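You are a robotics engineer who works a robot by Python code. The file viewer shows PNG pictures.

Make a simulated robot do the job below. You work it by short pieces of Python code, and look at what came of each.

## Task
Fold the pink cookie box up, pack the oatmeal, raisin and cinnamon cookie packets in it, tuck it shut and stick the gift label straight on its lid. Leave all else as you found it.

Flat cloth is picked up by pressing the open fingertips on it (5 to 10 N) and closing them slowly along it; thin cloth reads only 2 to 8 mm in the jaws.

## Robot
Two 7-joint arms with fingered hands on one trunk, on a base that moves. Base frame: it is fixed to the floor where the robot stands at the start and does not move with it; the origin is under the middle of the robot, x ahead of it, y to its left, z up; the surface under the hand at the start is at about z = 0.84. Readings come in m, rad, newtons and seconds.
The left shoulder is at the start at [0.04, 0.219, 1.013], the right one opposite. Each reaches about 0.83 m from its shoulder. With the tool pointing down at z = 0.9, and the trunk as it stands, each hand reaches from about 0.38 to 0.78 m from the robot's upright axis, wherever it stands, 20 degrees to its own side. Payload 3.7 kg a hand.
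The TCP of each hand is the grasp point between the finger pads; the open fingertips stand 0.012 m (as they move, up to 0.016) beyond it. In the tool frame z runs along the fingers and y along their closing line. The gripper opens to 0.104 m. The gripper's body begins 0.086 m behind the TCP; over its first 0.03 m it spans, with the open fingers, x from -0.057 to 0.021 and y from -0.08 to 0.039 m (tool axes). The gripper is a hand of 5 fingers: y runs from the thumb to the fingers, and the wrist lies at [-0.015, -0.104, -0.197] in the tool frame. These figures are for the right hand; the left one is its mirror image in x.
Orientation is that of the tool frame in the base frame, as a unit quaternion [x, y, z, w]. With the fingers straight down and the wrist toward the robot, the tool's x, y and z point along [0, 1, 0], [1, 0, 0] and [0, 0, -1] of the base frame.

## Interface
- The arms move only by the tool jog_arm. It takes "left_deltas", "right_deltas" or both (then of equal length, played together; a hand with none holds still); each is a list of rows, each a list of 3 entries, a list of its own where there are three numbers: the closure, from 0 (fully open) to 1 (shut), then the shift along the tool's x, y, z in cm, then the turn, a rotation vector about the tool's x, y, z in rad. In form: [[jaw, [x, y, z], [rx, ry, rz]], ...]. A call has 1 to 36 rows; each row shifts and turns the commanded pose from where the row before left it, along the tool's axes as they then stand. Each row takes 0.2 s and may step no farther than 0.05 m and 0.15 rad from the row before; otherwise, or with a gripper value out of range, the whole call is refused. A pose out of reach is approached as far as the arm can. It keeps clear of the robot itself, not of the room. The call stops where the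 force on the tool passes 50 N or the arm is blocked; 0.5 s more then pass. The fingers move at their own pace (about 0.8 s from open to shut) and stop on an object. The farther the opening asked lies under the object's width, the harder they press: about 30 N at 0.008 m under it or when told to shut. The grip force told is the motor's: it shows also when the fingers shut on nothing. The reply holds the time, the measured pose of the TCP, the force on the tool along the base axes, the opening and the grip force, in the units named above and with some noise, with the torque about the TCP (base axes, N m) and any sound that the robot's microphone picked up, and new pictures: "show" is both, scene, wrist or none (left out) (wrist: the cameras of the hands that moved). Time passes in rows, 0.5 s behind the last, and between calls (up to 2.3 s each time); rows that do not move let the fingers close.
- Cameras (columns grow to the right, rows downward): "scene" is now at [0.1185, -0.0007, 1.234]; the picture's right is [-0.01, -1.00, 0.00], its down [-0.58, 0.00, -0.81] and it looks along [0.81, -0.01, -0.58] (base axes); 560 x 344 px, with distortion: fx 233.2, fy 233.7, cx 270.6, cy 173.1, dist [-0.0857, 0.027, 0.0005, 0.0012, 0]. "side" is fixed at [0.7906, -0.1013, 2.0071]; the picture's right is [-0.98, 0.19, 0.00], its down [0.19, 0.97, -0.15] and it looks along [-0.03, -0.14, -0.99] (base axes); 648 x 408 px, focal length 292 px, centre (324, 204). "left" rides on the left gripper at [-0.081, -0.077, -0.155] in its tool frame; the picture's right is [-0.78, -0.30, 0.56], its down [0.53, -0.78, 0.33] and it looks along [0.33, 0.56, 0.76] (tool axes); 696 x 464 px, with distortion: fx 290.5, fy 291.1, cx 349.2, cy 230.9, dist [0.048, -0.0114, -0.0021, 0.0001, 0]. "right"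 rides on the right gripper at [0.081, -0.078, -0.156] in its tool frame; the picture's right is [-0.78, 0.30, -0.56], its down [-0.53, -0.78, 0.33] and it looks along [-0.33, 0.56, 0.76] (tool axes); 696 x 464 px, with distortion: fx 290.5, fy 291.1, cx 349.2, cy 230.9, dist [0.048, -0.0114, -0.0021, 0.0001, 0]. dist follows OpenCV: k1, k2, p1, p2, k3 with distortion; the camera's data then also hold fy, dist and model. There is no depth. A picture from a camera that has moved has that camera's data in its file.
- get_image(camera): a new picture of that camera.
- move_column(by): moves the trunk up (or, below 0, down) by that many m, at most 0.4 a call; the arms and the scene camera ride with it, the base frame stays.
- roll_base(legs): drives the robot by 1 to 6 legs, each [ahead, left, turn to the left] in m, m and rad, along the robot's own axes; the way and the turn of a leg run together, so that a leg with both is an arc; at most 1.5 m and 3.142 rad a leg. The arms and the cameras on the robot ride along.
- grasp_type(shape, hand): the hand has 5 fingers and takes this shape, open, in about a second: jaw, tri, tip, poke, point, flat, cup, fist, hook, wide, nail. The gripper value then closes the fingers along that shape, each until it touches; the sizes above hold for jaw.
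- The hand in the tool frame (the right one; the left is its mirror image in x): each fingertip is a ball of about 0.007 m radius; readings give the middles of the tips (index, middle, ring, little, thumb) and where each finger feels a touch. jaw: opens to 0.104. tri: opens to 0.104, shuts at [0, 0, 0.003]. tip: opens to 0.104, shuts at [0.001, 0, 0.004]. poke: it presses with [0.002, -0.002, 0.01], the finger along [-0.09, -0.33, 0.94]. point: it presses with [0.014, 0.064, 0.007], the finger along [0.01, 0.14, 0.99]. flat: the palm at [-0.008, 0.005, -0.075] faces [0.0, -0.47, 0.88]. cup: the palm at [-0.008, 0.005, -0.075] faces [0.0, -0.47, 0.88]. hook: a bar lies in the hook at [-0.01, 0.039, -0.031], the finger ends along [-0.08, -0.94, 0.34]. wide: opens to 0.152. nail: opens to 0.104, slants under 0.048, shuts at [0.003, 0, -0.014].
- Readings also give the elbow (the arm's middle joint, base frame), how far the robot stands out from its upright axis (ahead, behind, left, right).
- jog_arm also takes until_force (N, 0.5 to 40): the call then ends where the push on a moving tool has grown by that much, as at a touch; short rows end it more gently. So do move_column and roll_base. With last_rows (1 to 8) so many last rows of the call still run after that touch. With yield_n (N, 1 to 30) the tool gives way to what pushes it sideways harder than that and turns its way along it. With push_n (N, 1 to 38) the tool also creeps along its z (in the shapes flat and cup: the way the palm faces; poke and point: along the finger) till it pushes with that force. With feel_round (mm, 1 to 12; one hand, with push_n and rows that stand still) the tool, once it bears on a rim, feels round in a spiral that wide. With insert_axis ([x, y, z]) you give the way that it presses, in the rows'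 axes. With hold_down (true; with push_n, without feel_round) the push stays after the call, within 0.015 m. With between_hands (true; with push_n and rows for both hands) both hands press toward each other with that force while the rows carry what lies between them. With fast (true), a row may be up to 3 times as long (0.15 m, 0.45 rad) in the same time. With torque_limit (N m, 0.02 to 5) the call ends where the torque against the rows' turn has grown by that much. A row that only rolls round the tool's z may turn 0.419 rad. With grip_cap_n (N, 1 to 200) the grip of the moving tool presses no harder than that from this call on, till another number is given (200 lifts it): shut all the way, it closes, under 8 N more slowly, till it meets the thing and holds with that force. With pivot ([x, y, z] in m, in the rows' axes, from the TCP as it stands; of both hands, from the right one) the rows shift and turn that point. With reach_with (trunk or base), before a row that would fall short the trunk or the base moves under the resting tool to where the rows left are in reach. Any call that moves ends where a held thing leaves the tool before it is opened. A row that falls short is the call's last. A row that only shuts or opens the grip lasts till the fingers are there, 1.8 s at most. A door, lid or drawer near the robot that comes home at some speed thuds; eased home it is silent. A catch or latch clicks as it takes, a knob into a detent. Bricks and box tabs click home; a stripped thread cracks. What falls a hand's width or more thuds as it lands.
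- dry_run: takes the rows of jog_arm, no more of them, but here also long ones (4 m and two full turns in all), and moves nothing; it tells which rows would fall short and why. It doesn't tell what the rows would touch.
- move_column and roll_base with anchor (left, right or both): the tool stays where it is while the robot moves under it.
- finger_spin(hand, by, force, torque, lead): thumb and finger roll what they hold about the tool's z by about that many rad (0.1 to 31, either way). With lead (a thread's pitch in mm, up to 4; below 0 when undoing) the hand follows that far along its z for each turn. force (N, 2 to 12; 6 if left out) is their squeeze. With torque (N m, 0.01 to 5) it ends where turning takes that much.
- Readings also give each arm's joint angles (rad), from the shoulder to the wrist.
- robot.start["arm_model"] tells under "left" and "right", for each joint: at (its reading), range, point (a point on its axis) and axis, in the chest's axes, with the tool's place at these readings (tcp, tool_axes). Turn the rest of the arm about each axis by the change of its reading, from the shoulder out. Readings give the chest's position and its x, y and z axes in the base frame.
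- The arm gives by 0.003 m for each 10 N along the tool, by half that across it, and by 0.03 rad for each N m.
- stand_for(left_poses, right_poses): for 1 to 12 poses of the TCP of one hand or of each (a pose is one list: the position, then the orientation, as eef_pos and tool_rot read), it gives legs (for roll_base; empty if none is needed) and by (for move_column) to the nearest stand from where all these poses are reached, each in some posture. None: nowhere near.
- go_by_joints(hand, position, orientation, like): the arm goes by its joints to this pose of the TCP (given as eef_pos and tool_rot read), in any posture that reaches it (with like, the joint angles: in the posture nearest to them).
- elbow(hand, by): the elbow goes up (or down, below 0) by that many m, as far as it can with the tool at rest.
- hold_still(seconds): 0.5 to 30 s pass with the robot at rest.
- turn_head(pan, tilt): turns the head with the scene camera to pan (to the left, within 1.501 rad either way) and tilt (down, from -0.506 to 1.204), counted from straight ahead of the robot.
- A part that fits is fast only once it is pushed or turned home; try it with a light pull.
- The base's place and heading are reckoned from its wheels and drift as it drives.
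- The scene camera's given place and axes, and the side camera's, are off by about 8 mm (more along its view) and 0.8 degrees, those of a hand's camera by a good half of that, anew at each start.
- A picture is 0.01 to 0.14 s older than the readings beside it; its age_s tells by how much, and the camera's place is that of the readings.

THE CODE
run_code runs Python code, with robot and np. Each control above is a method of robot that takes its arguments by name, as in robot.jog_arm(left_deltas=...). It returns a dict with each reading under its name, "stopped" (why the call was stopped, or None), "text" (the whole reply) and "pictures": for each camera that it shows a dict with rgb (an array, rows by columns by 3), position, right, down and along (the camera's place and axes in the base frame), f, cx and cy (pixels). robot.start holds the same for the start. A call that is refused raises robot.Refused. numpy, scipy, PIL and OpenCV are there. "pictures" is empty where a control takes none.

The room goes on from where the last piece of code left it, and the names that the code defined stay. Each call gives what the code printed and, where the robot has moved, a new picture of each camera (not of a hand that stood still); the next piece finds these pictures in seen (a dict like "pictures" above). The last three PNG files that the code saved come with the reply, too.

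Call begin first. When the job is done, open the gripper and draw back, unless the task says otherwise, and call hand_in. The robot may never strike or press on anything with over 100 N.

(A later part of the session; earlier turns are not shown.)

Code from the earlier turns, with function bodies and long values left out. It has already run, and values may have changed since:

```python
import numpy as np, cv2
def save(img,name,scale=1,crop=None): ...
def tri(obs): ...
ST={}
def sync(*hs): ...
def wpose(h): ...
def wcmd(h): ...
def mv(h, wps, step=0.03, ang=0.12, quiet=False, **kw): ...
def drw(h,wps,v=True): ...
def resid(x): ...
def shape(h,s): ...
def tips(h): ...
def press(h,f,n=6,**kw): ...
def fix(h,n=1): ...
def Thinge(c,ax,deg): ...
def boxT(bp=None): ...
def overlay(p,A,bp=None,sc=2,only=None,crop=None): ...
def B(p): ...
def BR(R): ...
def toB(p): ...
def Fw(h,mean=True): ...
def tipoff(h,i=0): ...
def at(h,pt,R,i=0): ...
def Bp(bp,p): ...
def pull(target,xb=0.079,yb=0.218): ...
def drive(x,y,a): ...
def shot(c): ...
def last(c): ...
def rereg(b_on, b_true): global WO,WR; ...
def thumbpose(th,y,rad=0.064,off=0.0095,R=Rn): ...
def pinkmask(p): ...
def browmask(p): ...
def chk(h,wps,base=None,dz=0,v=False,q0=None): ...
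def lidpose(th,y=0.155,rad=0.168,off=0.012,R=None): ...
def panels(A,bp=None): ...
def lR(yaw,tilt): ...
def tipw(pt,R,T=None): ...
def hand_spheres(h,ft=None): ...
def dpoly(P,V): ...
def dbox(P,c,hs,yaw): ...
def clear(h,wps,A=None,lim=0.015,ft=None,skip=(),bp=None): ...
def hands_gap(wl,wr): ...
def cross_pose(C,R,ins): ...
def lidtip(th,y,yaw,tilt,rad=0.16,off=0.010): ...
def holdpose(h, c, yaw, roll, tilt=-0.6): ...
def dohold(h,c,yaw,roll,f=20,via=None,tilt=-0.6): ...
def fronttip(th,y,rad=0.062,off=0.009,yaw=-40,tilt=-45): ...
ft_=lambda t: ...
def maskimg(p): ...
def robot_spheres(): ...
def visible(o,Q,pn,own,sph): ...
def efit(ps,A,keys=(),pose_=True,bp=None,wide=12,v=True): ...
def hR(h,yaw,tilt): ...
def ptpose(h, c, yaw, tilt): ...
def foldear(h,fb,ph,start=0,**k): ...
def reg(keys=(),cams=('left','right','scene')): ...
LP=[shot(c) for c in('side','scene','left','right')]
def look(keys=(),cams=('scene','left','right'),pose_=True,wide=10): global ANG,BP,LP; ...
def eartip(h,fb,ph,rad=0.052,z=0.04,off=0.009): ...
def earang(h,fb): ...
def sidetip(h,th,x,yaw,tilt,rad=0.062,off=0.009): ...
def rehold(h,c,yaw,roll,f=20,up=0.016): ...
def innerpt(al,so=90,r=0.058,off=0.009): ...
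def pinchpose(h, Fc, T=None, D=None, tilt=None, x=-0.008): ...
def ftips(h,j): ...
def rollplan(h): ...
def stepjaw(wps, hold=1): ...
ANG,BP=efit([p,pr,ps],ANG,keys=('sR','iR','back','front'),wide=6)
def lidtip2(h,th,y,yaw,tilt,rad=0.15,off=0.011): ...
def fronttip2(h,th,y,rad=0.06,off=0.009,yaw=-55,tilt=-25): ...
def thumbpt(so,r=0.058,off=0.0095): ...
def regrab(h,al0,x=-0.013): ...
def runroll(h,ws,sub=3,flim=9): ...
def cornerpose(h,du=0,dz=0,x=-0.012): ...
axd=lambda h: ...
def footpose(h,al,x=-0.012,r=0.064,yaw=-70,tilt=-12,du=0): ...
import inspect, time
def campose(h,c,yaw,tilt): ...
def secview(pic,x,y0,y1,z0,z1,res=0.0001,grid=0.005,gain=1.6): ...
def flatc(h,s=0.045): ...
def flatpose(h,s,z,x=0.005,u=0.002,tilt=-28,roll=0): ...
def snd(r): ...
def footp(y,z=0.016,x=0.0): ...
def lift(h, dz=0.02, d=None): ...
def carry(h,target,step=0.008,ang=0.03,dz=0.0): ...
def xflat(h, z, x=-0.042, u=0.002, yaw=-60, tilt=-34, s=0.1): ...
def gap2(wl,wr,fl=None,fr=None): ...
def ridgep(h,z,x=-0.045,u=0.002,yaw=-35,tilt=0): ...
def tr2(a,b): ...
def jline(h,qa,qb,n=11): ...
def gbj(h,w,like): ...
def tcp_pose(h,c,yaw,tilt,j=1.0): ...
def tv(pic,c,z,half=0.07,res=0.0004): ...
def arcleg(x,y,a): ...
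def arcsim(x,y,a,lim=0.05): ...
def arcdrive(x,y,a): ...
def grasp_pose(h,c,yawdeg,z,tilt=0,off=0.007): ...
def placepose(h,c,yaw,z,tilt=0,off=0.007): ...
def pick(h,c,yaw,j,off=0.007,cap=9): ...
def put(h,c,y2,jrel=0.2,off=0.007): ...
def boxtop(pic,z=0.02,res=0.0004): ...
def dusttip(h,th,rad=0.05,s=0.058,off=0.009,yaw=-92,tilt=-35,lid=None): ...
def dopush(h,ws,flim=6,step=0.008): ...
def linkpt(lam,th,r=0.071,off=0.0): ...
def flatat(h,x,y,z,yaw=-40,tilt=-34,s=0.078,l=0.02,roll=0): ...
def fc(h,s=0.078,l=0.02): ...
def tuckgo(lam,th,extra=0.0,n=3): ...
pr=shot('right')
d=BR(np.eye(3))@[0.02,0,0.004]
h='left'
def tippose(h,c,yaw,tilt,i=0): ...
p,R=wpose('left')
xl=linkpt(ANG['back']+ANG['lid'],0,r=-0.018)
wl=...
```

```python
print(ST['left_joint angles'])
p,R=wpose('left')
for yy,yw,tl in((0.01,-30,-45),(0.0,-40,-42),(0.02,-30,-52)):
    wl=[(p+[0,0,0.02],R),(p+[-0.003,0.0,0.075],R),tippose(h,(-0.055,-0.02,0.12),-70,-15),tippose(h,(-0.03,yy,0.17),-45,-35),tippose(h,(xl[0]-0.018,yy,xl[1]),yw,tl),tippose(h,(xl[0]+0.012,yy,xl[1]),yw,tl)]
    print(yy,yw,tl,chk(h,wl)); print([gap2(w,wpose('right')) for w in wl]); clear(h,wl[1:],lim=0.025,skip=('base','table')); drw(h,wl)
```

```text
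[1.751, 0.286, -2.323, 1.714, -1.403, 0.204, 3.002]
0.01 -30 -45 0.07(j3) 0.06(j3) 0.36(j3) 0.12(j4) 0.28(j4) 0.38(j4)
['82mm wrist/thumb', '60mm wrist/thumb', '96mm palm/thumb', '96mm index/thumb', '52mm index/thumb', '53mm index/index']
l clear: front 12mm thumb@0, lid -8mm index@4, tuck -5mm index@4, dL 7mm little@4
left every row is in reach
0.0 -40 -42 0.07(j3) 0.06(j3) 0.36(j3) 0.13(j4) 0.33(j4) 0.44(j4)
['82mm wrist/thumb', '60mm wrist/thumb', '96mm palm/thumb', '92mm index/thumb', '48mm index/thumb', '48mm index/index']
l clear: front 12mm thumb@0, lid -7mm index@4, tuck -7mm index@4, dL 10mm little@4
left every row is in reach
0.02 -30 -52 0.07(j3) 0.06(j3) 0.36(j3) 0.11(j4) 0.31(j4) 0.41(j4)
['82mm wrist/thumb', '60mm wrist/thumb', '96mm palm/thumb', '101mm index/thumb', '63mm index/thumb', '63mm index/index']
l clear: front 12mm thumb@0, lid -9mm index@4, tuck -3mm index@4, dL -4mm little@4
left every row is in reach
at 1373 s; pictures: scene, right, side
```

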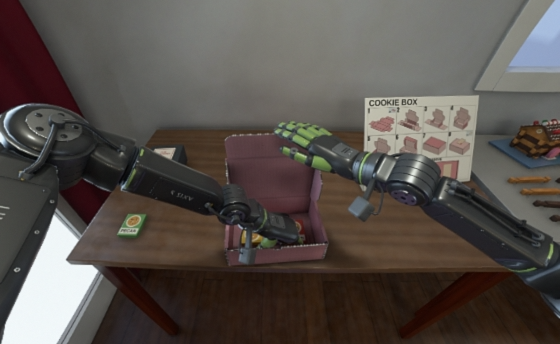

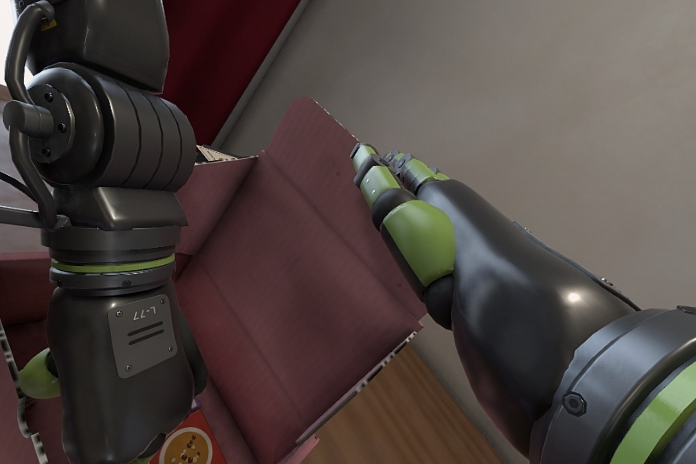

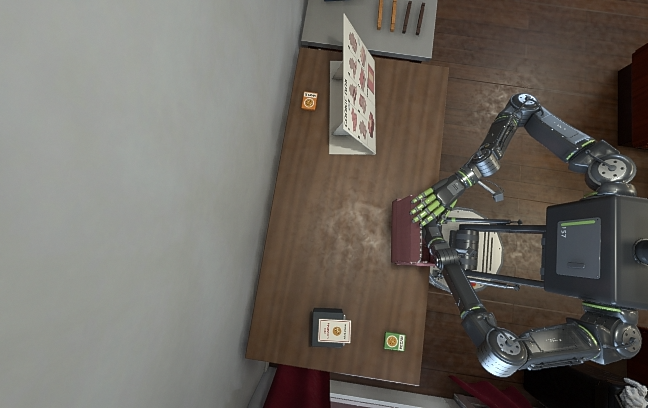

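```python
r=lift('left',0.02); p,R=wcmd('left')
yy,yw,tl=0.0,-38,-42
wl=[(p+[-0.002,0.0,0.06],R),tippose(h,(-0.055,-0.02,0.125),-70,-15),tippose(h,(-0.03,yy,0.17),-45,-35),tippose(h,(xl[0]-0.024,yy,xl[1]),yw,tl)]
for w in wl:
    r=mv(h,[w,w+(None,1)],step=0.015,ang=0.07); print(ST['left_joint angles'],Fw('right'))
    if r['stopped'] or np.linalg.norm(wpose(h)[0]-w[0])>0.012: break
look(keys=('lid','tuck','dL','dR'),wide=8)
```

```text
t=1377.2  l p [-0.0071 -0.0489  0.027 ] F [-0.1 -0.1 -0.1] gap 0.0994
t=1378.8  l p [-0.0103 -0.0495  0.0892] err [-1.2 -0.6  2.2] F [-0.6  0.6  0.1] gap 0.0994
[1.894, 0.372, -2.208, 1.819, -1.265, 0.37, 2.948] [-2.2404  1.8656 18.4   ]
t=1380.5  l p [-0.037  -0.0021  0.1136] err [-1.7  0.9  1.5] F [-0.5 -0.1  0.5] gap 0.0993
[2.122, 0.508, -2.56, 2.166, -0.55, -0.243, 2.37] [-0.9906  0.7133 18.6   ]
t=1382.5  l p [-0.0269 -0.0008  0.1396] err [-1.1  0.2  1.3] F [-0.2 -0.4  0.2] gap 0.0993
[1.843, 0.677, -2.381, 2.407, -0.351, -0.976, 2.059] [-2.591  -0.1635 17.6   ]
t=1384.2  l p [ 0.0468 -0.0028  0.1735] err [-2.4 -1.5  2.6] F [-0.2 -0.5  0.4] gap 0.0993
[1.677, 0.735, -2.108, 2.236, -0.305, -0.934, 1.946] [-1.5241  0.421  18.8   ]
efit [ 0.0439 -0.031   5.7258] {'lid': '1.1±0.2', 'tuck': '4.4±0.7', 'dL': '94.9±0.3', 'dR': '92.8±0.3'} n 999 med 0.39
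at 1384 s; pictures: scene, right, left, side
```

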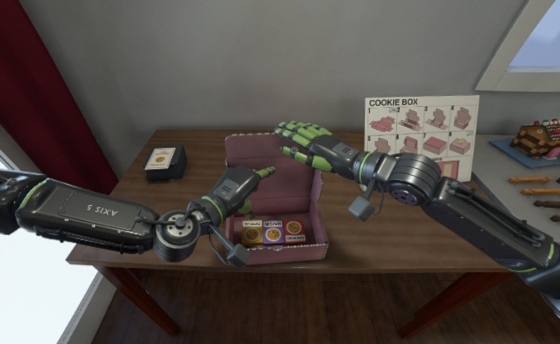

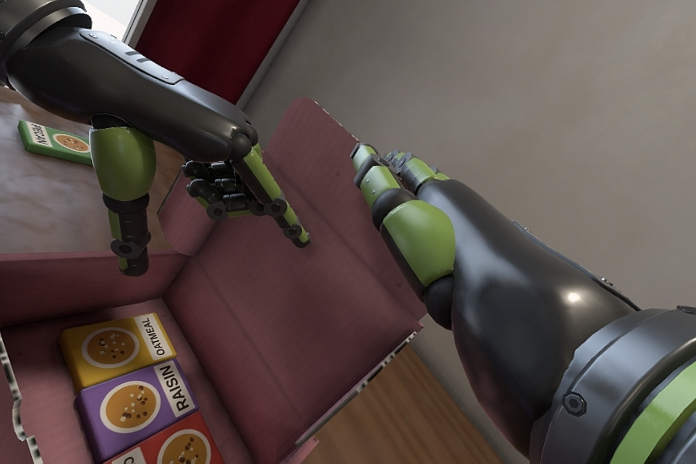

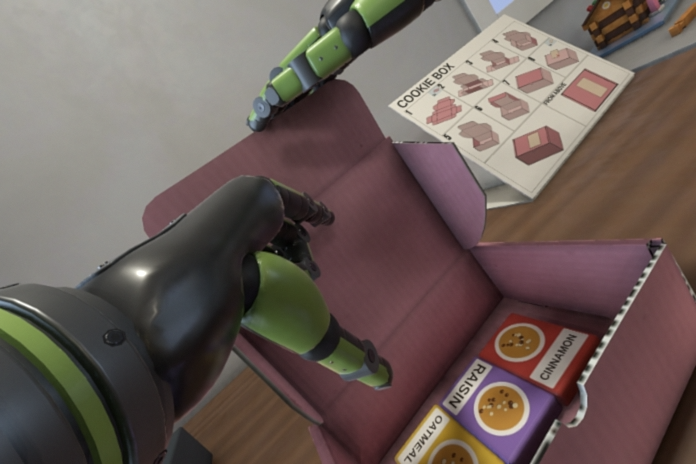

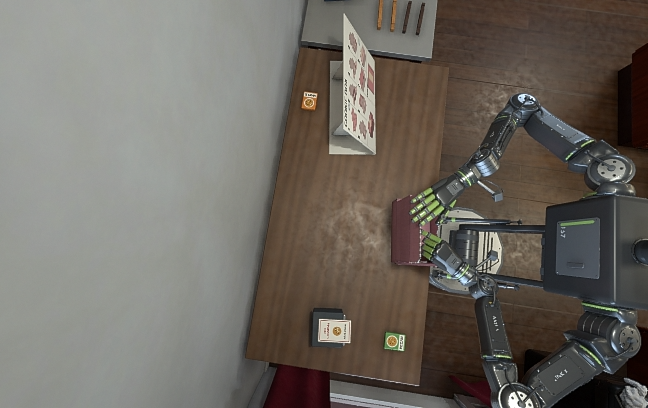

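```python
for dx in(-0.012,-0.006,0.0,0.006,0.012):
    w=tippose(h,(xl[0]+dx,yy,xl[1]),yw,tl); r=mv(h,[w+(None,2),w+(None,1)]); print('  ',dx,Fw('right'),fc('right'),snd(r))
    if Fw('right')[2]<12 or np.linalg.norm(Fw(h))>7: break
ANG['lid']=-8; ANG['tuck']=35; ANG['back']=89
look(keys=('back','lid','tuck'),wide=16)
save(overlay(LP[1],ANG,sc=1.5),'a.png',1); save(overlay(LP[2],ANG,sc=1.5),'b.png',1)
```

```text
t=1385.2  l p [ 0.0616 -0.003   0.1736] err [-1.2 -1.8  2.7] F [ 0.5  0.1 -0.2] gap 0.0993
   -0.012 [-1.4057  0.992  19.1   ] [ 0.0586 -0.05    0.2999] []
t=1386.1  l p [ 0.066  -0.0017  0.1729] err [-2.7 -1.1  2. ] F [-0.2 -0.1 -0.2] gap 0.0992 touch: [[0.0053, 0.0656, 0.006], -, -, -, -]
   -0.006 [-1.4762  1.497  16.3   ] [ 0.0589 -0.05    0.2992] []
t=1386.9  l p [ 0.073  -0.0021  0.1727] err [-1.8 -2.1  1.8] F [-1.  -1.  -0.3] gap 0.1023
   0.0 [-1.4251  0.1378 17.4   ] [ 0.0588 -0.0499  0.2996] []
t=1388.7  l p [0.0791 0.0013 0.1735] err [-2.3  1.   1.6] F [ 0.   0.2 -0.7] gap 0.1021
   0.006 [-0.959  -1.5001 10.5   ] [ 0.0618 -0.0527  0.2918] []
efit [ 0.0437 -0.0311  5.3003] {'back': '76.9±0.4', 'lid': '7.2±0.7', 'tuck': '31.7±0.7'} n 924 med 0.39
at 1389 s; pictures: scene, right, left, side, a.png, b.png
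```

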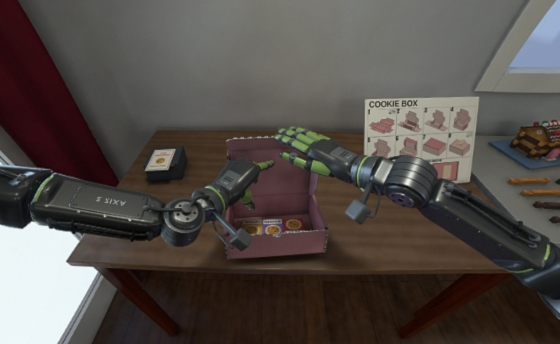

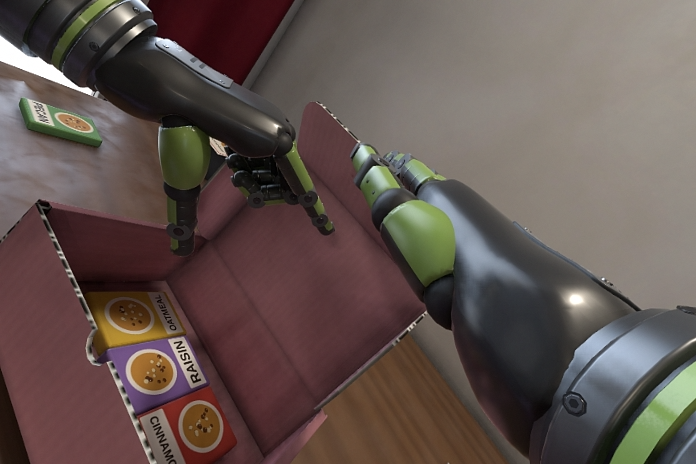

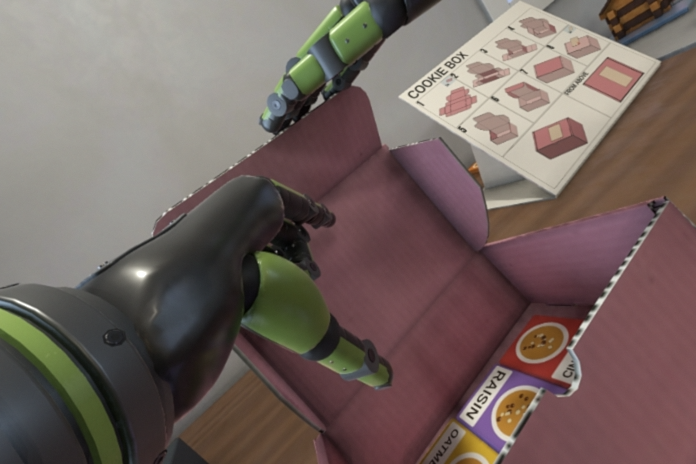

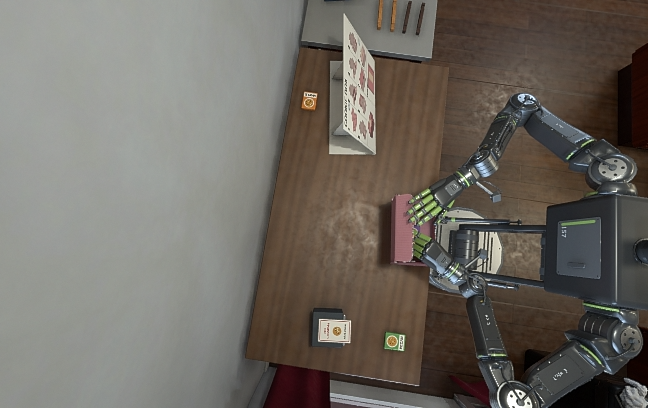

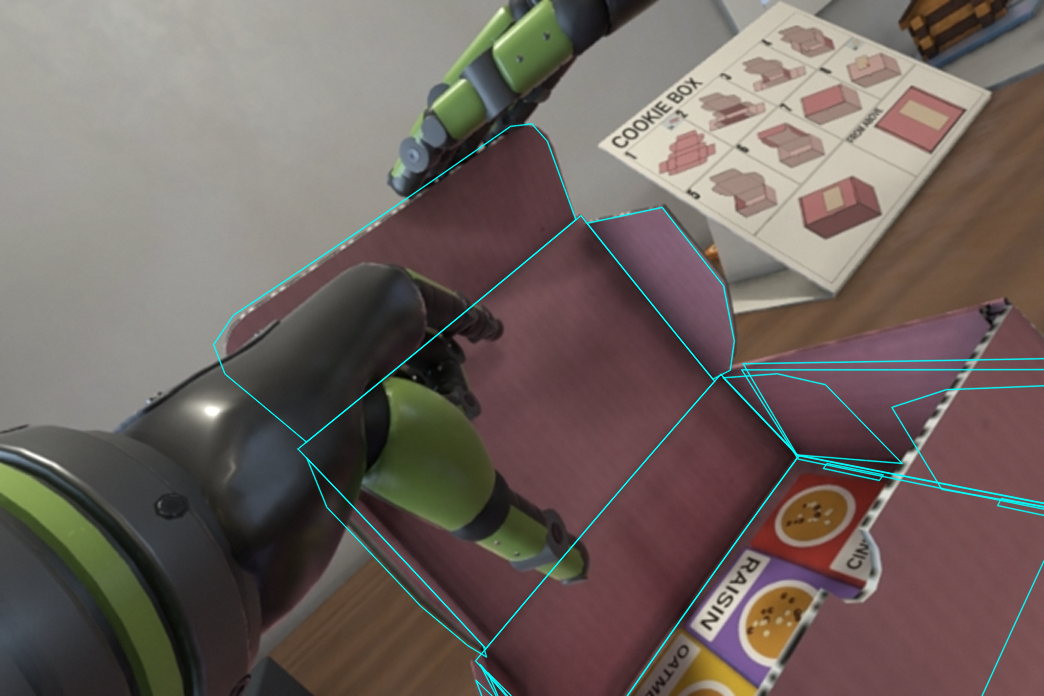

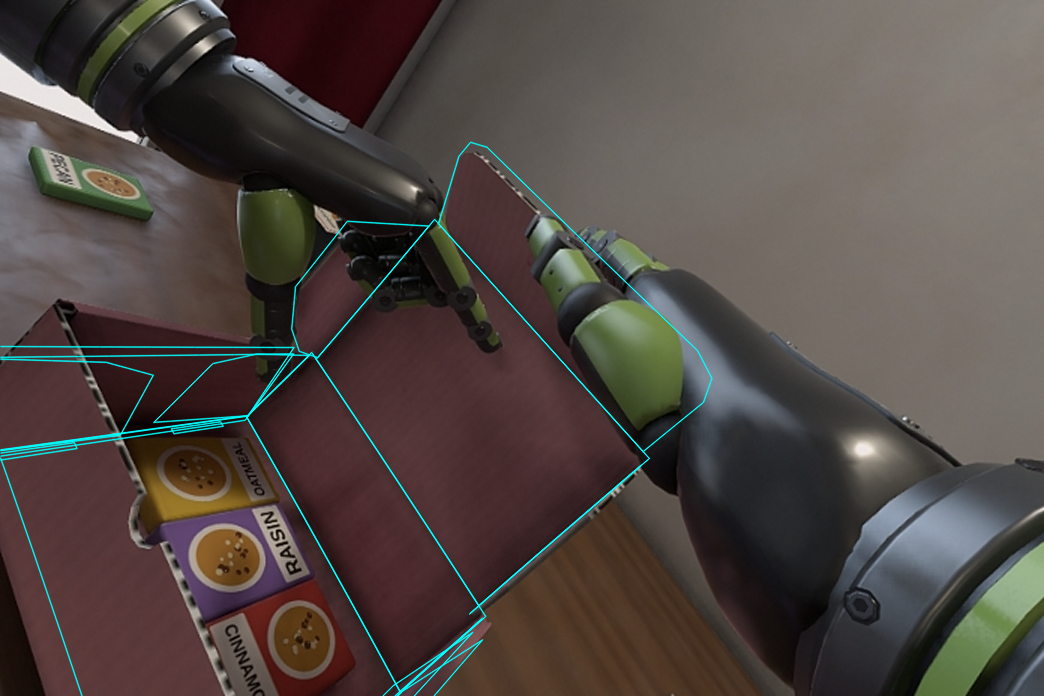

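```python
print(ST.get('right_touch'),ST.get('left_touch'),Fw('right'))
ANG['back']=89; ANG['lid']=7; ANG['tuck']=32
pR=tri([(LP[1],663,201),(LP[0],328,228.5)]); pL=tri([(LP[2],41,202),(LP[0],223.5,231)])
print(toB(pR[0]),pR[1],toB(pL[0]),pL[1])
for P in(pR[0],pL[0]):
    b=toB(P); print(np.degrees(np.arctan2(b[2],0.0765-b[0]))-np.degrees(np.arctan2(0.077,0.154)))
print([toB(t) for t in tips('left')],[toB(t) for t in tips('right')])
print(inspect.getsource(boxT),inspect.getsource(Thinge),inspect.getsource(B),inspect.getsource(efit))
```

```text
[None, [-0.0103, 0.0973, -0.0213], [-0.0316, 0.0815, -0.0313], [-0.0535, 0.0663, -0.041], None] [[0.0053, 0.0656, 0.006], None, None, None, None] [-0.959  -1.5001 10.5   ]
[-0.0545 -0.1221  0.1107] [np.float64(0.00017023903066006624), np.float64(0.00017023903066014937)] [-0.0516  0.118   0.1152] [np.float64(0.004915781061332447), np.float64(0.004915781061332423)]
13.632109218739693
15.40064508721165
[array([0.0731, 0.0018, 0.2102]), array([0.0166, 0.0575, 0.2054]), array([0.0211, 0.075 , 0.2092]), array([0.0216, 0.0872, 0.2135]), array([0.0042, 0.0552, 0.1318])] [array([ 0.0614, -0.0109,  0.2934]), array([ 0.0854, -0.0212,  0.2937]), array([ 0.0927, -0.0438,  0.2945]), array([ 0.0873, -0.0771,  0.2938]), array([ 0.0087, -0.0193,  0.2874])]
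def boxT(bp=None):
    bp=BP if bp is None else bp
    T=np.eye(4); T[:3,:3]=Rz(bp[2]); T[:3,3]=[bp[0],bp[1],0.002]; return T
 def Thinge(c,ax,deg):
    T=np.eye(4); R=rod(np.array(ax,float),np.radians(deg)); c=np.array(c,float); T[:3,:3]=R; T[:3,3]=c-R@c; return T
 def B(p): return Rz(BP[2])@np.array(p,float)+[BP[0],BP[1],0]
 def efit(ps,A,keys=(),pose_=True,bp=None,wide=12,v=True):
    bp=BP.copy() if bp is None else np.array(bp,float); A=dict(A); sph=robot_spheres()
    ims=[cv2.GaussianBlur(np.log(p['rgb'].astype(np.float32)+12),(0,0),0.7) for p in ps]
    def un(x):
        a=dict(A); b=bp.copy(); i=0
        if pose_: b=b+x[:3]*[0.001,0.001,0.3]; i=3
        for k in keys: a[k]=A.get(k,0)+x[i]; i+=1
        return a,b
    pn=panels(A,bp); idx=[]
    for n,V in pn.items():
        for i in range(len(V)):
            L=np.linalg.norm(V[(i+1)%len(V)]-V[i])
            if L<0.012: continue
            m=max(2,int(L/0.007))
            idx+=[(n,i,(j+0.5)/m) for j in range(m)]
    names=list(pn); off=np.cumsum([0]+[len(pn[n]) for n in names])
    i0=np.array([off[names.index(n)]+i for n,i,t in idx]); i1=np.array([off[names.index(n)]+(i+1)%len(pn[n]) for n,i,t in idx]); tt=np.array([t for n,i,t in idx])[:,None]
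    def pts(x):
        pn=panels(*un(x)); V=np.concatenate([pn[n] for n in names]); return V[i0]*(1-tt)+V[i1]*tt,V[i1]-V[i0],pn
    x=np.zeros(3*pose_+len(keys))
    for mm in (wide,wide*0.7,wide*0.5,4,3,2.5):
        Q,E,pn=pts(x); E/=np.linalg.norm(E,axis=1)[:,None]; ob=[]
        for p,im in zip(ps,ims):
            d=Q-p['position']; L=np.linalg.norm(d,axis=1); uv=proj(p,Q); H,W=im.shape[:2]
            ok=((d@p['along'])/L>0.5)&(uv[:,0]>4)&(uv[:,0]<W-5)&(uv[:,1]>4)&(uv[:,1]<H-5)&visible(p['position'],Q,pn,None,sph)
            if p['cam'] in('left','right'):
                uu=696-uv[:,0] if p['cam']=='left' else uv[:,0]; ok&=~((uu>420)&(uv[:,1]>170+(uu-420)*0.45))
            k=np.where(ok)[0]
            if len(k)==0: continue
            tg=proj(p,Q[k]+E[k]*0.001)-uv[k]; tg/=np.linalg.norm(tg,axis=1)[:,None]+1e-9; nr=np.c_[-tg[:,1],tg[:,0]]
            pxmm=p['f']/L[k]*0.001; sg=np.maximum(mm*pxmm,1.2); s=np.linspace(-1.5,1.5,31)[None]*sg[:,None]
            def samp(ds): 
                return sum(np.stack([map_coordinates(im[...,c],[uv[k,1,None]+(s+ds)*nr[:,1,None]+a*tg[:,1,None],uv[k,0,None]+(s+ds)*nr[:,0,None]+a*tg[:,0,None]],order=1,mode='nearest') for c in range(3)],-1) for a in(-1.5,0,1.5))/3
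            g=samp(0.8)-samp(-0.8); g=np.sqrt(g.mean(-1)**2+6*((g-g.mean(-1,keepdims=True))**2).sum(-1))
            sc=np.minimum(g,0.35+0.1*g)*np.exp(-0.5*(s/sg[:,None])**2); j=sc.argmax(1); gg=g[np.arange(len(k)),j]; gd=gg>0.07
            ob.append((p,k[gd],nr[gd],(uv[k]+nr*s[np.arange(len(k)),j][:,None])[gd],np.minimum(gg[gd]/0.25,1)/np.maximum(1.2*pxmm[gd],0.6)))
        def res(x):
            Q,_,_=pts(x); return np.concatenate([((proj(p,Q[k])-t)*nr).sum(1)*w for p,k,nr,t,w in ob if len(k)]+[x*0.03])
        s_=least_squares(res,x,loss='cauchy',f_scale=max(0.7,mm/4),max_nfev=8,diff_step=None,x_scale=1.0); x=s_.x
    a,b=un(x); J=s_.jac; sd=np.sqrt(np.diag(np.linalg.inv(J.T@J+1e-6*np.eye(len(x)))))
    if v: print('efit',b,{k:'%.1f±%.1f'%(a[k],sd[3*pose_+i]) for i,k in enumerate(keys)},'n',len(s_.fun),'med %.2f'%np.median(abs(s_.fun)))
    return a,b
at 1389 s; pictures: none, as the robot has not moved
```

```python
def thumbwall(phi,dz=0,x0=-0.055,yw=-45,tl=-38):
    a=np.radians(phi); d=np.array([x0-0.0765,0.0875+dz]); x=0.0765+d[0]*np.cos(a)+d[1]*np.sin(a); z=-d[0]*np.sin(a)+d[1]*np.cos(a)
    return tippose('left',(x,0.116,z),yw,tl,i=4)
sync('left'); p,R=wcmd('left')
wl=[(p+BR(np.eye(3))@[-0.035,0.005,0.003],R),thumbwall(14,0.025),thumbwall(14,0.012)]
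A=dict(ANG); A['back']=77
print(chk('left',wl+[thumbwall(7),thumbwall(0)]),[gap2(w,wpose('right')) for w in wl]); clear('left',wl,A,lim=0.025,skip=('sL','iL','eFL'))
A=dict(ANG); A['lid']=-6; A['tuck']=96; clear('left',[thumbwall(0)],A,lim=0.03,skip=('sL','iL','eFL'))
if drw('left',wl+[thumbwall(7),thumbwall(0)]):
    mv('left',wl+[wl[-1]+(None,2)],step=0.012); fix('left'); print(Fw('right'),toB(tips('left')[4]))
pr=shot('right'); save(pr['rgb'],'a.png',3,(0,100,260,330))
```

```text
0.26(j4) 0.30(j4) 0.30(j4) 0.28(j4) 0.27(j4) ['41mm index/thumb', '78mm index/thumb', '84mm index/thumb']
l clear: dL 10mm ring@2
l clear: front 16mm thumb@0, dL 14mm ring@0
left every row is in reach
t=1392.2  l p [0.0424 0.0516 0.167 ] err [ 0.8 -1.   0.3] F [-1.3 -0.1  0.5] Fm [-0.1 -0.2 -0.1] gap 0.1021
[-0.1138 -0.8872  6.6   ] [-0.0272  0.1146  0.1276]
at 1393 s; pictures: scene, left, side, a.png
```

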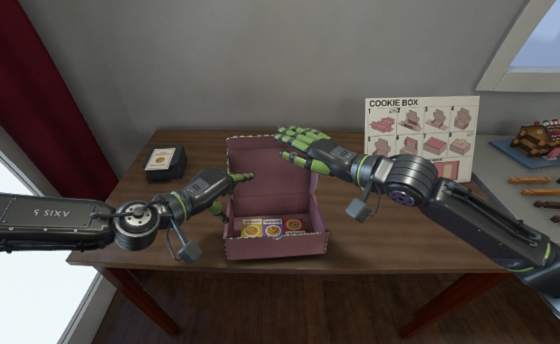

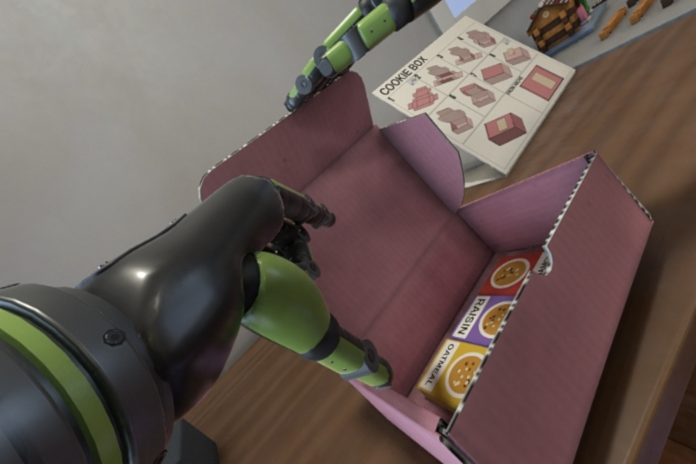

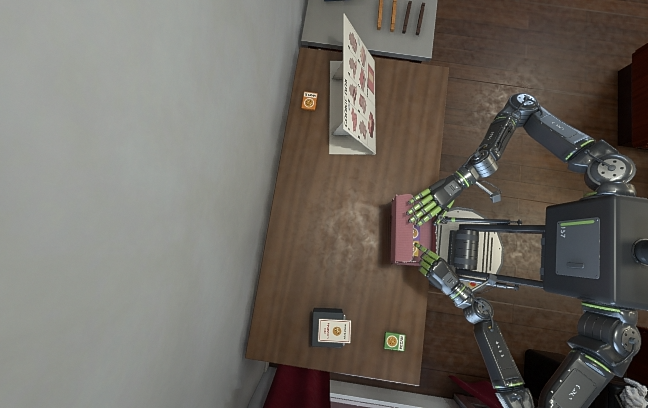

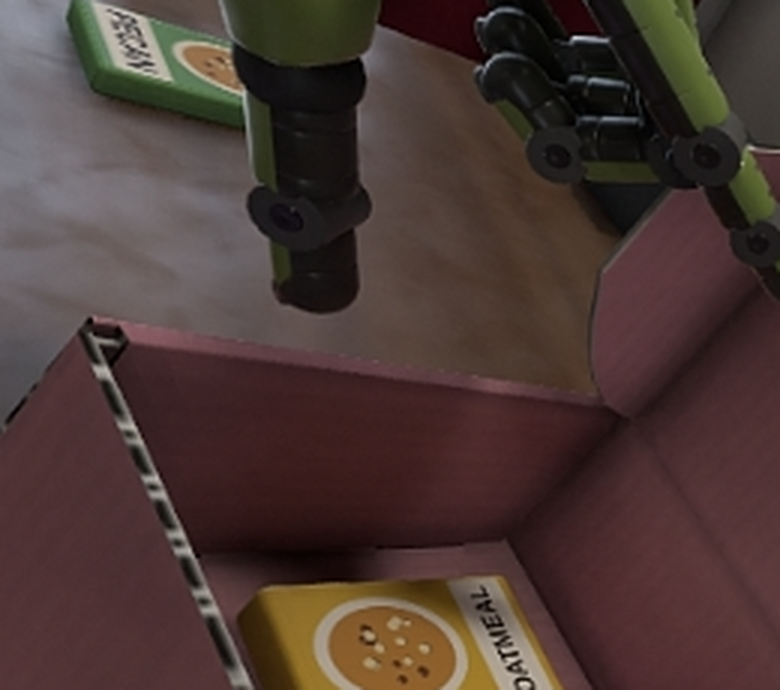

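```python
h='left'
for phi in(14,10,6,3,1):
    w=thumbwall(phi); r=mv(h,[w+(None,3),w+(None,1)]); print('  ',phi,Fw('right'),snd(r))
    if np.linalg.norm(Fw(h))>7: break
r=press(h,7,n=6,insert_axis=axd(h),hold_down=True); print(toB(tips(h)[4]),snd(r),Fw('right'))
ANG['back']=86; ANG['lid']=-4; ANG['tuck']=42
look(keys=('back','lid','tuck'),wide=14)
save(overlay(LP[1],ANG,sc=1.5),'a.png',1)
```

```text
t=1394.4  l p [0.0376 0.0517 0.1554] err [-1.  -0.6  0.3] F [ 0.8  0.3 -0.2] gap 0.1021
   14 [-0.2742 -0.7313  5.    ] []
t=1395.5  l p [0.0314 0.0521 0.1479] err [0.6 0.5 0.5] F [-0.  -0.2  0.7] gap 0.0974 touch: [-, -, -, -, [-0.0039, -0.0683, 0.0069]]
   10 [-0.0194 -0.8542  5.2   ] []
t=1397.0  l p [0.0221 0.0518 0.1381] err [-1.5  0.6 -0.7] F [-0.8  0.5  0.3] gap 0.0974
   6 [ 0.2443 -1.6094  5.9   ] []
t=1398.4  l p [0.0184 0.0518 0.1326] err [-0.1  1.   0.3] F [-0.4 -0.9  1.2] gap 0.1022
   3 [-0.3926 -1.3023  4.3   ] []
t=1399.7  l p [0.0155 0.051  0.1283] err [0.2 0.5 0.5] F [-0.4  0.4  1.5] gap 0.0999 touch: [-, -, -, -, [-0.0038, -0.0677, 0.0064]]
   1 [-1.4265 -1.9812  6.2   ] []
t=1401.4  l p [0.0153 0.0491 0.1261] F [ 0.7 -0.8  5.4] Fm [0.3 0.5 5.5] gap 0.0980 touch: [-, -, -, -, [-0.0034, -0.0671, 0.0059]]
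[-0.0523  0.114   0.0887] [] [-0.505  -0.0705  6.3   ]
efit [ 0.0439 -0.0294  5.1118] {'back': '85.9±0.3', 'lid': '-7.8±0.5', 'tuck': '43.8±0.3'} n 1377 med 0.32
at 1402 s; pictures: scene, left, side, a.png
```

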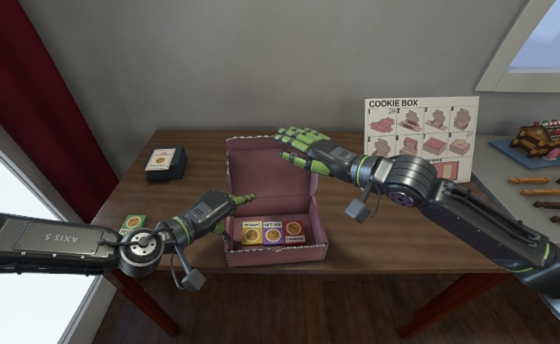

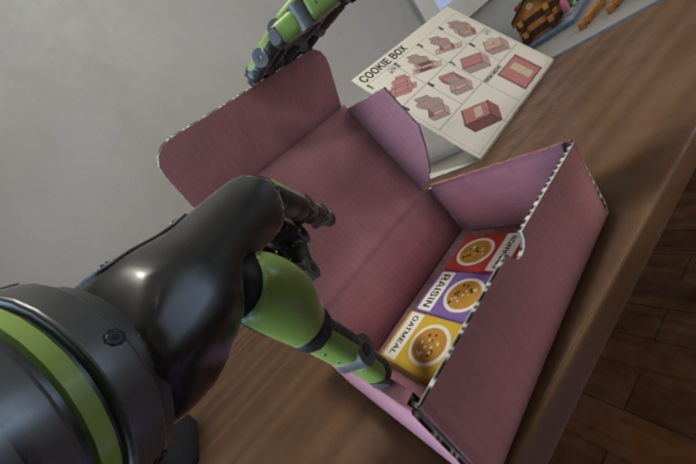

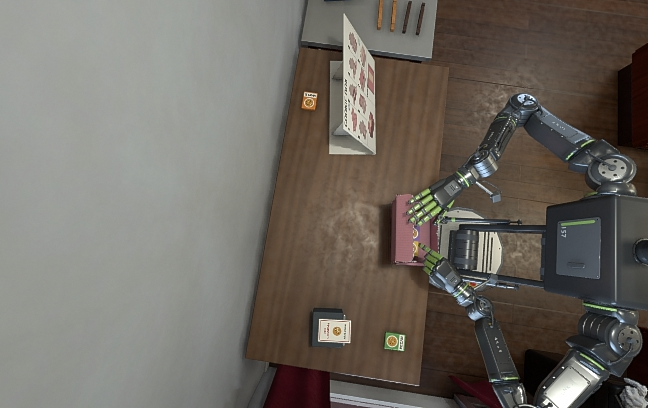

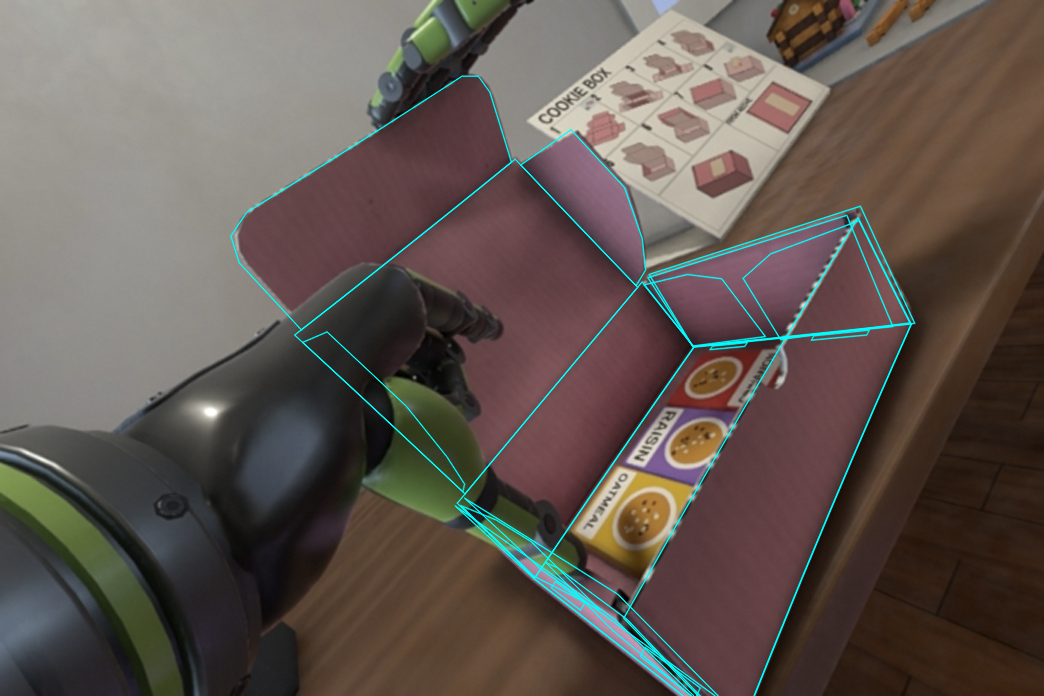

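```python
h='right'; p0,R0_=wcmd(h); T0=linkpt(78.1,43.8)
for lam,th in((79,55),(80,67),(80.5,80),(81,92)):
    T=linkpt(lam,th); d=BR(np.eye(3))@[T[0]-T0[0],0,T[1]-T0[1]]
    r=mv(h,[(p0+d,R0_,None,3),(p0+d,R0_,None,1)]); print('  ',lam,th,fc(h),T,snd(r),gap2(wpose('left'),wpose('right')))
    if np.linalg.norm(Fw(h))>12 or Fw(h)[2]<1: break
ANG['lid']=lam-ANG['back']; ANG['tuck']=th
look(keys=('back','lid','tuck'),wide=10)
save(overlay(LP[1],ANG,sc=1.5),'a.png',1)
```

```text
t=1402.8  r p [ 0.0546 -0.0919  0.204 ] err [ 0.3 -2.2 -0. ] F [-1.3 -0.3  3.6] gap 0.0000 touch: [-, -, [-0.0319, 0.0781, -0.0316], [-0.0544, 0.0626, -0.0423], -]
   79 55 [ 0.0478 -0.0522  0.2771] [0.0611 0.2746] [] 99mm index/thumb
t=1404.3  r p [ 0.044  -0.0922  0.1935] err [ 2.4 -1.4  1.4] F [-1.  -2.6  5.1] gap 0.0000 touch: [-, -, -, [-0.0541, 0.0632, -0.0435], -]
   80 67 [ 0.037  -0.0516  0.2667] [0.0483 0.2627] [] 92mm index/thumb
t=1405.6  r p [ 0.0318 -0.0941  0.177 ] err [-1.2 -2.4 -0.4] F [-2.  -0.5  4.4] gap 0.0000 touch: [-, -, -, [-0.053, 0.0616, -0.0436], -]
   80.5 80 [ 0.0253 -0.0523  0.2499] [0.0397 0.248 ] [] 85mm index/thumb
t=1406.9  r p [ 0.0281 -0.0944  0.1626] err [-0.  -2.3  0.1] F [-1.4  0.8  3.3] gap 0.0000 touch: [-, -, [-0.032, 0.0938, -0.0183], [-0.0549, 0.0721, -0.0325], -]
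   81 92 [ 0.0213 -0.0522  0.2356] [0.0348 0.2331] [] 76mm index/index
efit [ 0.0431 -0.0289  4.807 ] {'back': '85.9±0.3', 'lid': '-4.3±0.5', 'tuck': '94.4±0.3'} n 1417 med 0.39
at 1407 s; pictures: scene, right, side, a.png
```

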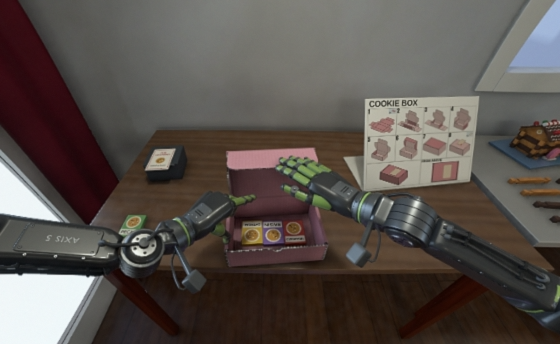

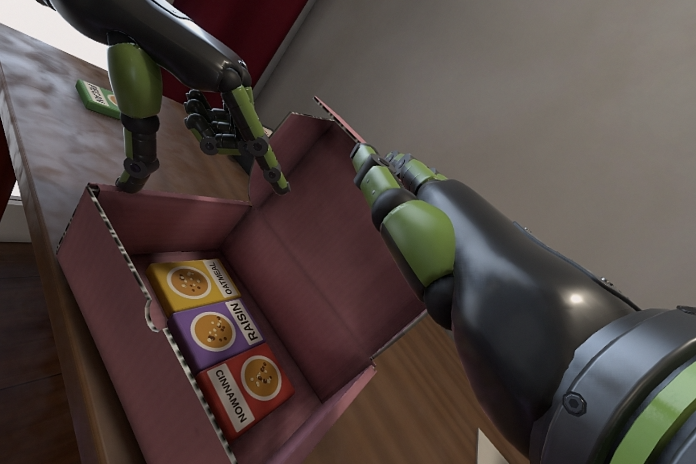

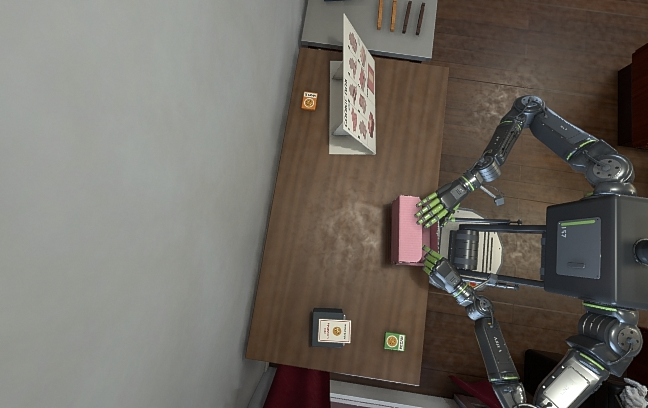

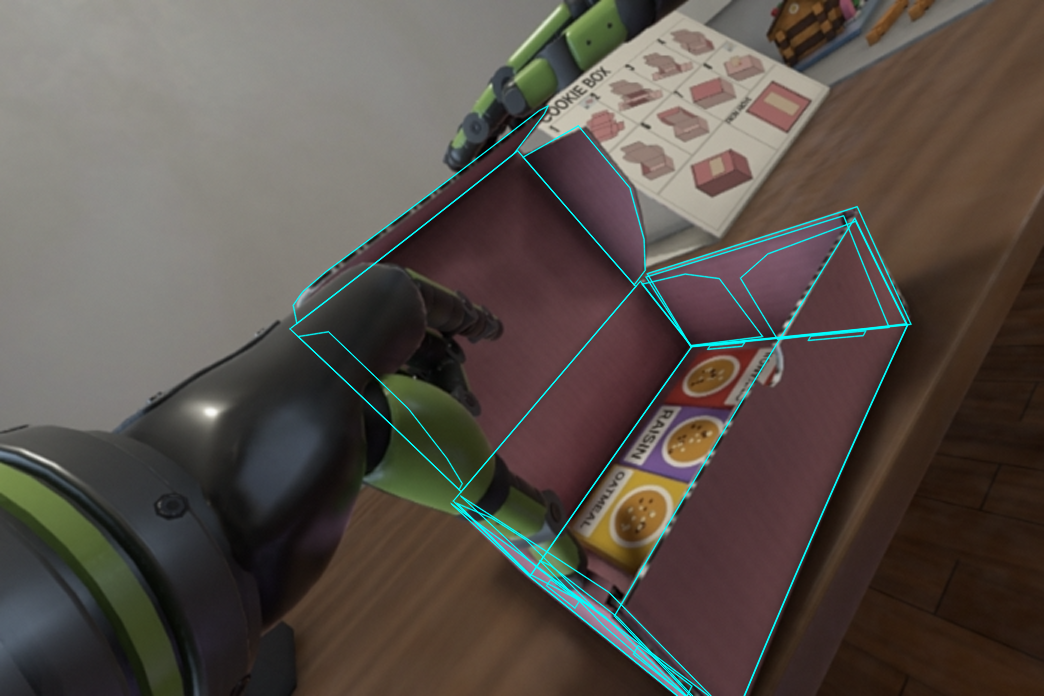

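```python
p,R=wcmd(h); d=BR(np.eye(3))@[0.001,0,-0.007]
r=mv(h,[(p+d,R,None,2),(p+d,R,None,1)]); ANG['tuck']=99; look(keys=('lid','tuck'),wide=6)
r=mv(h,[(p+BR(np.eye(3))@[-0.003,0,0.02],R),(p+BR(np.eye(3))@[0.0,0,0.05],R)],step=0.005); print(snd(r))
ANG['tuck']=70; ANG['lid']=-1
look(keys=('back','lid','tuck','dL','dR'),wide=14)
save(overlay(LP[1],ANG,sc=1.5),'a.png',1)
```

```text
t=1407.9  r p [ 0.0277 -0.0944  0.1564] err [-1.5 -2.4  0.9] F [-1.5  1.2  2.6] gap 0.0000 touch: [-, -, [-0.0324, 0.0946, -0.019], [-0.0541, 0.0729, -0.0324], -]
efit [ 0.0421 -0.0292  5.1475] {'lid': '-4.2±0.1', 'tuck': '100.4±0.2'} n 1401 med 0.38
t=1411.0  r p [ 0.0299 -0.0941  0.2106] err [ 1.7 -2.  -1.9] F [ 0.5 -0.   0.3] gap 0.0000
[]
efit [ 0.0429 -0.0282  5.1085] {'back': '86.4±0.4', 'lid': '-2.4±0.6', 'tuck': '67.2±0.4', 'dL': '100.4±0.5', 'dR': '91.8±0.3'} n 1454 med 0.38
at 1411 s; pictures: scene, right, side, a.png
```

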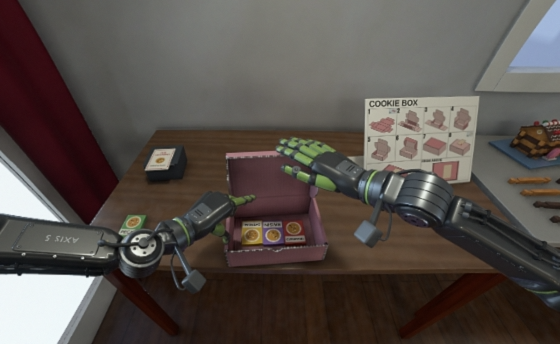

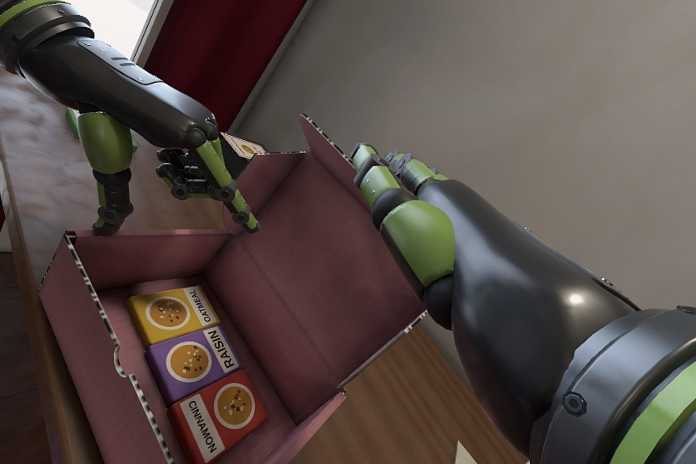

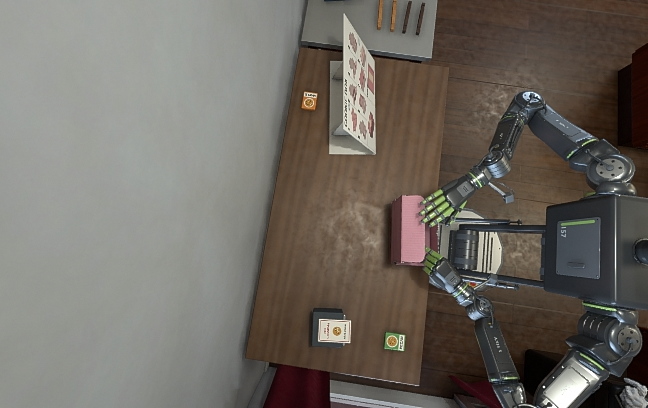

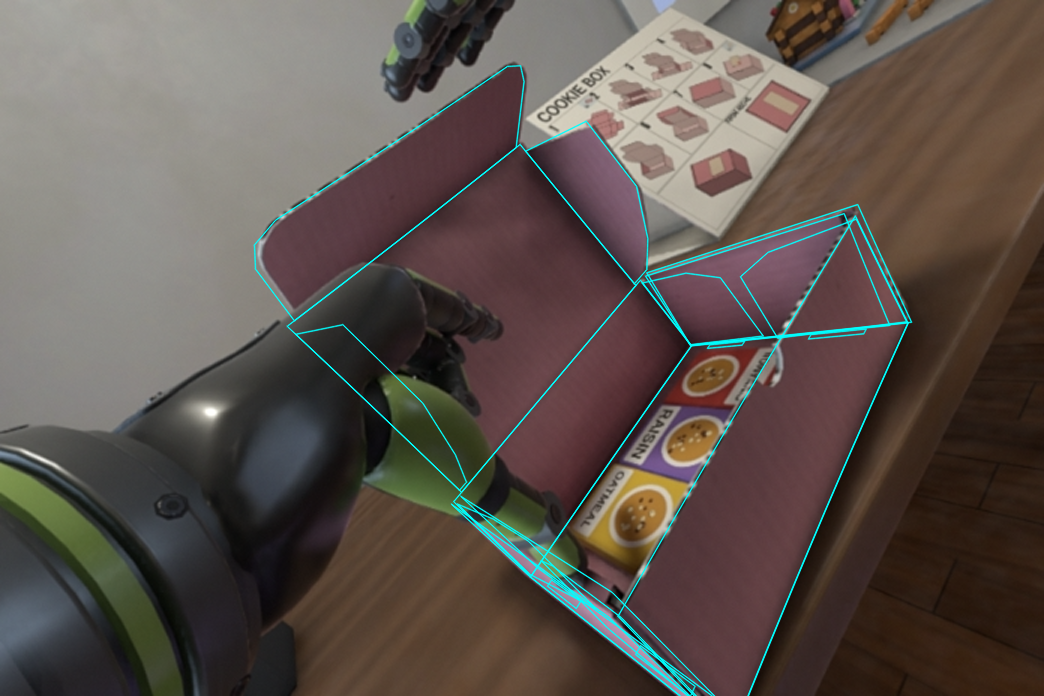

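```python
r=lift('left',0.015); p,R=wcmd('left')
wl=[(p+BR(np.eye(3))@[-0.03,0.01,0.005],R),(p+BR(np.eye(3))@[-0.075,0.07,0.01],R),(np.array([-0.01,0.24,0.15]),hR('left',-60,-35))]
print(chk('left',wl)); clear('left',wl,lim=0.02); assert drw('left',wl); mv('left',wl,step=0.02); shape('left','point'); print(ST['left_joint angles'])
h='right'; p,R=wcmd(h); mv(h,[(p+BR(np.eye(3))@[-0.01,0,0.06],R)]); shape(h,'jaw')
look(keys=('back','lid','tuck','dL','dR','front'),wide=8)
def hinge():
    a=np.radians(ANG['back']); return np.array([0.0765+0.0775*np.cos(a),0.0775*np.sin(a)+0.0005])
def lidpt(lam,s,off=0.0095):
    l=np.radians(lam); return hinge()+(0.1485-s)*np.array([np.cos(l),np.sin(l)])+off*np.array([np.sin(l),-np.cos(l)])
def jawpose(h,Fc,t=None,D=None,T=None,y=0.0,yaw=-6):
    Fc=np.array(Fc)
    if T is None: T=Fc-D*np.array([np.cos(np.radians(t)),-np.sin(np.radians(t))])
    d=Fc-np.array(T); D=np.linalg.norm(d); t=-np.degrees(np.arctan2(d[1],d[0])); m=(Fc+T)/2
    R=BR(hR(h,yaw,t)); return (B((m[0],y,m[1]))-R@[0,0,0.004],R,float(np.clip((0.119-D)/0.104,0,1)))
LS=[(84,0.000,0.017,-55),(90,0.003,0.013,-55),(100,0.008,0.012,-53),(112,0.016,0.011,-49),(124,0.024,0.0095,-44),(136,0.030,0.0095,-39),(146,0.034,0.0095,-36)]
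WL=[jawpose(h,lidpt(l,s,o),t=t,D=0.117) for l,s,o,t in LS]
print(chk(h,WL))
for (l,s,o,t),w in zip(LS,WL):
    A=dict(ANG); A['lid']=l-ANG['back']; print(l,end=' '); clear(h,[w],A,lim=0.015,ft=ftips(h,0.02))
```

```text
t=1412.3  l p [0.0149 0.0502 0.1397] F [-0.5 -0.8  0.2] gap 0.1019
0.14(j4) X0.005/0.03(j4) 0.64(j4)
l clear: sL 17mm thumb@0, iL 20mm thumb@0
left every row is in reach
t=1417.6  l p [-0.0096  0.2406  0.1488] err [ 0.4  0.6 -1.2] F [-0.1 -0.   0.1] gap 0.1019
[0.15, 1.44, -0.398, 1.883, -0.463, 0.667, 1.653]
t=1420.8  r p [ 0.018  -0.094   0.2722] err [-0.2 -1.  -0.3] F [ 0.2  0.3 -0.4] gap 0.0000
efit [ 0.0425 -0.0294  4.8828] {'back': '85.9±0.2', 'lid': '-1.8±0.3', 'tuck': '68.0±0.2', 'dL': '100.1±0.4', 'dR': '90.2±0.3', 'front': '87.8±0.1'} n 1860 med 0.31
0.58(j4) 0.51(j4) 0.42(j4) 0.33(j4) 0.26(j4) 0.22(j4) 0.21(j4)
84 r clear: lid -4mm middle@0, tuck -11mm ring@0
90 r clear: lid -5mm middle@0, tuck -11mm index@0
100 r clear: lid -7mm middle@0, tuck -9mm middle@0
112 r clear: lid -8mm index@0, tuck -8mm index@0
124 r clear: lid -8mm middle@0, tuck -8mm middle@0
136 r clear: front 10mm thumb@0, lid -1mm middle@0, tuck -1mm middle@0
146 r clear: lid -1mm index@0, tuck 5mm thumb@0
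at 1422 s; pictures: scene, right, left, side
```

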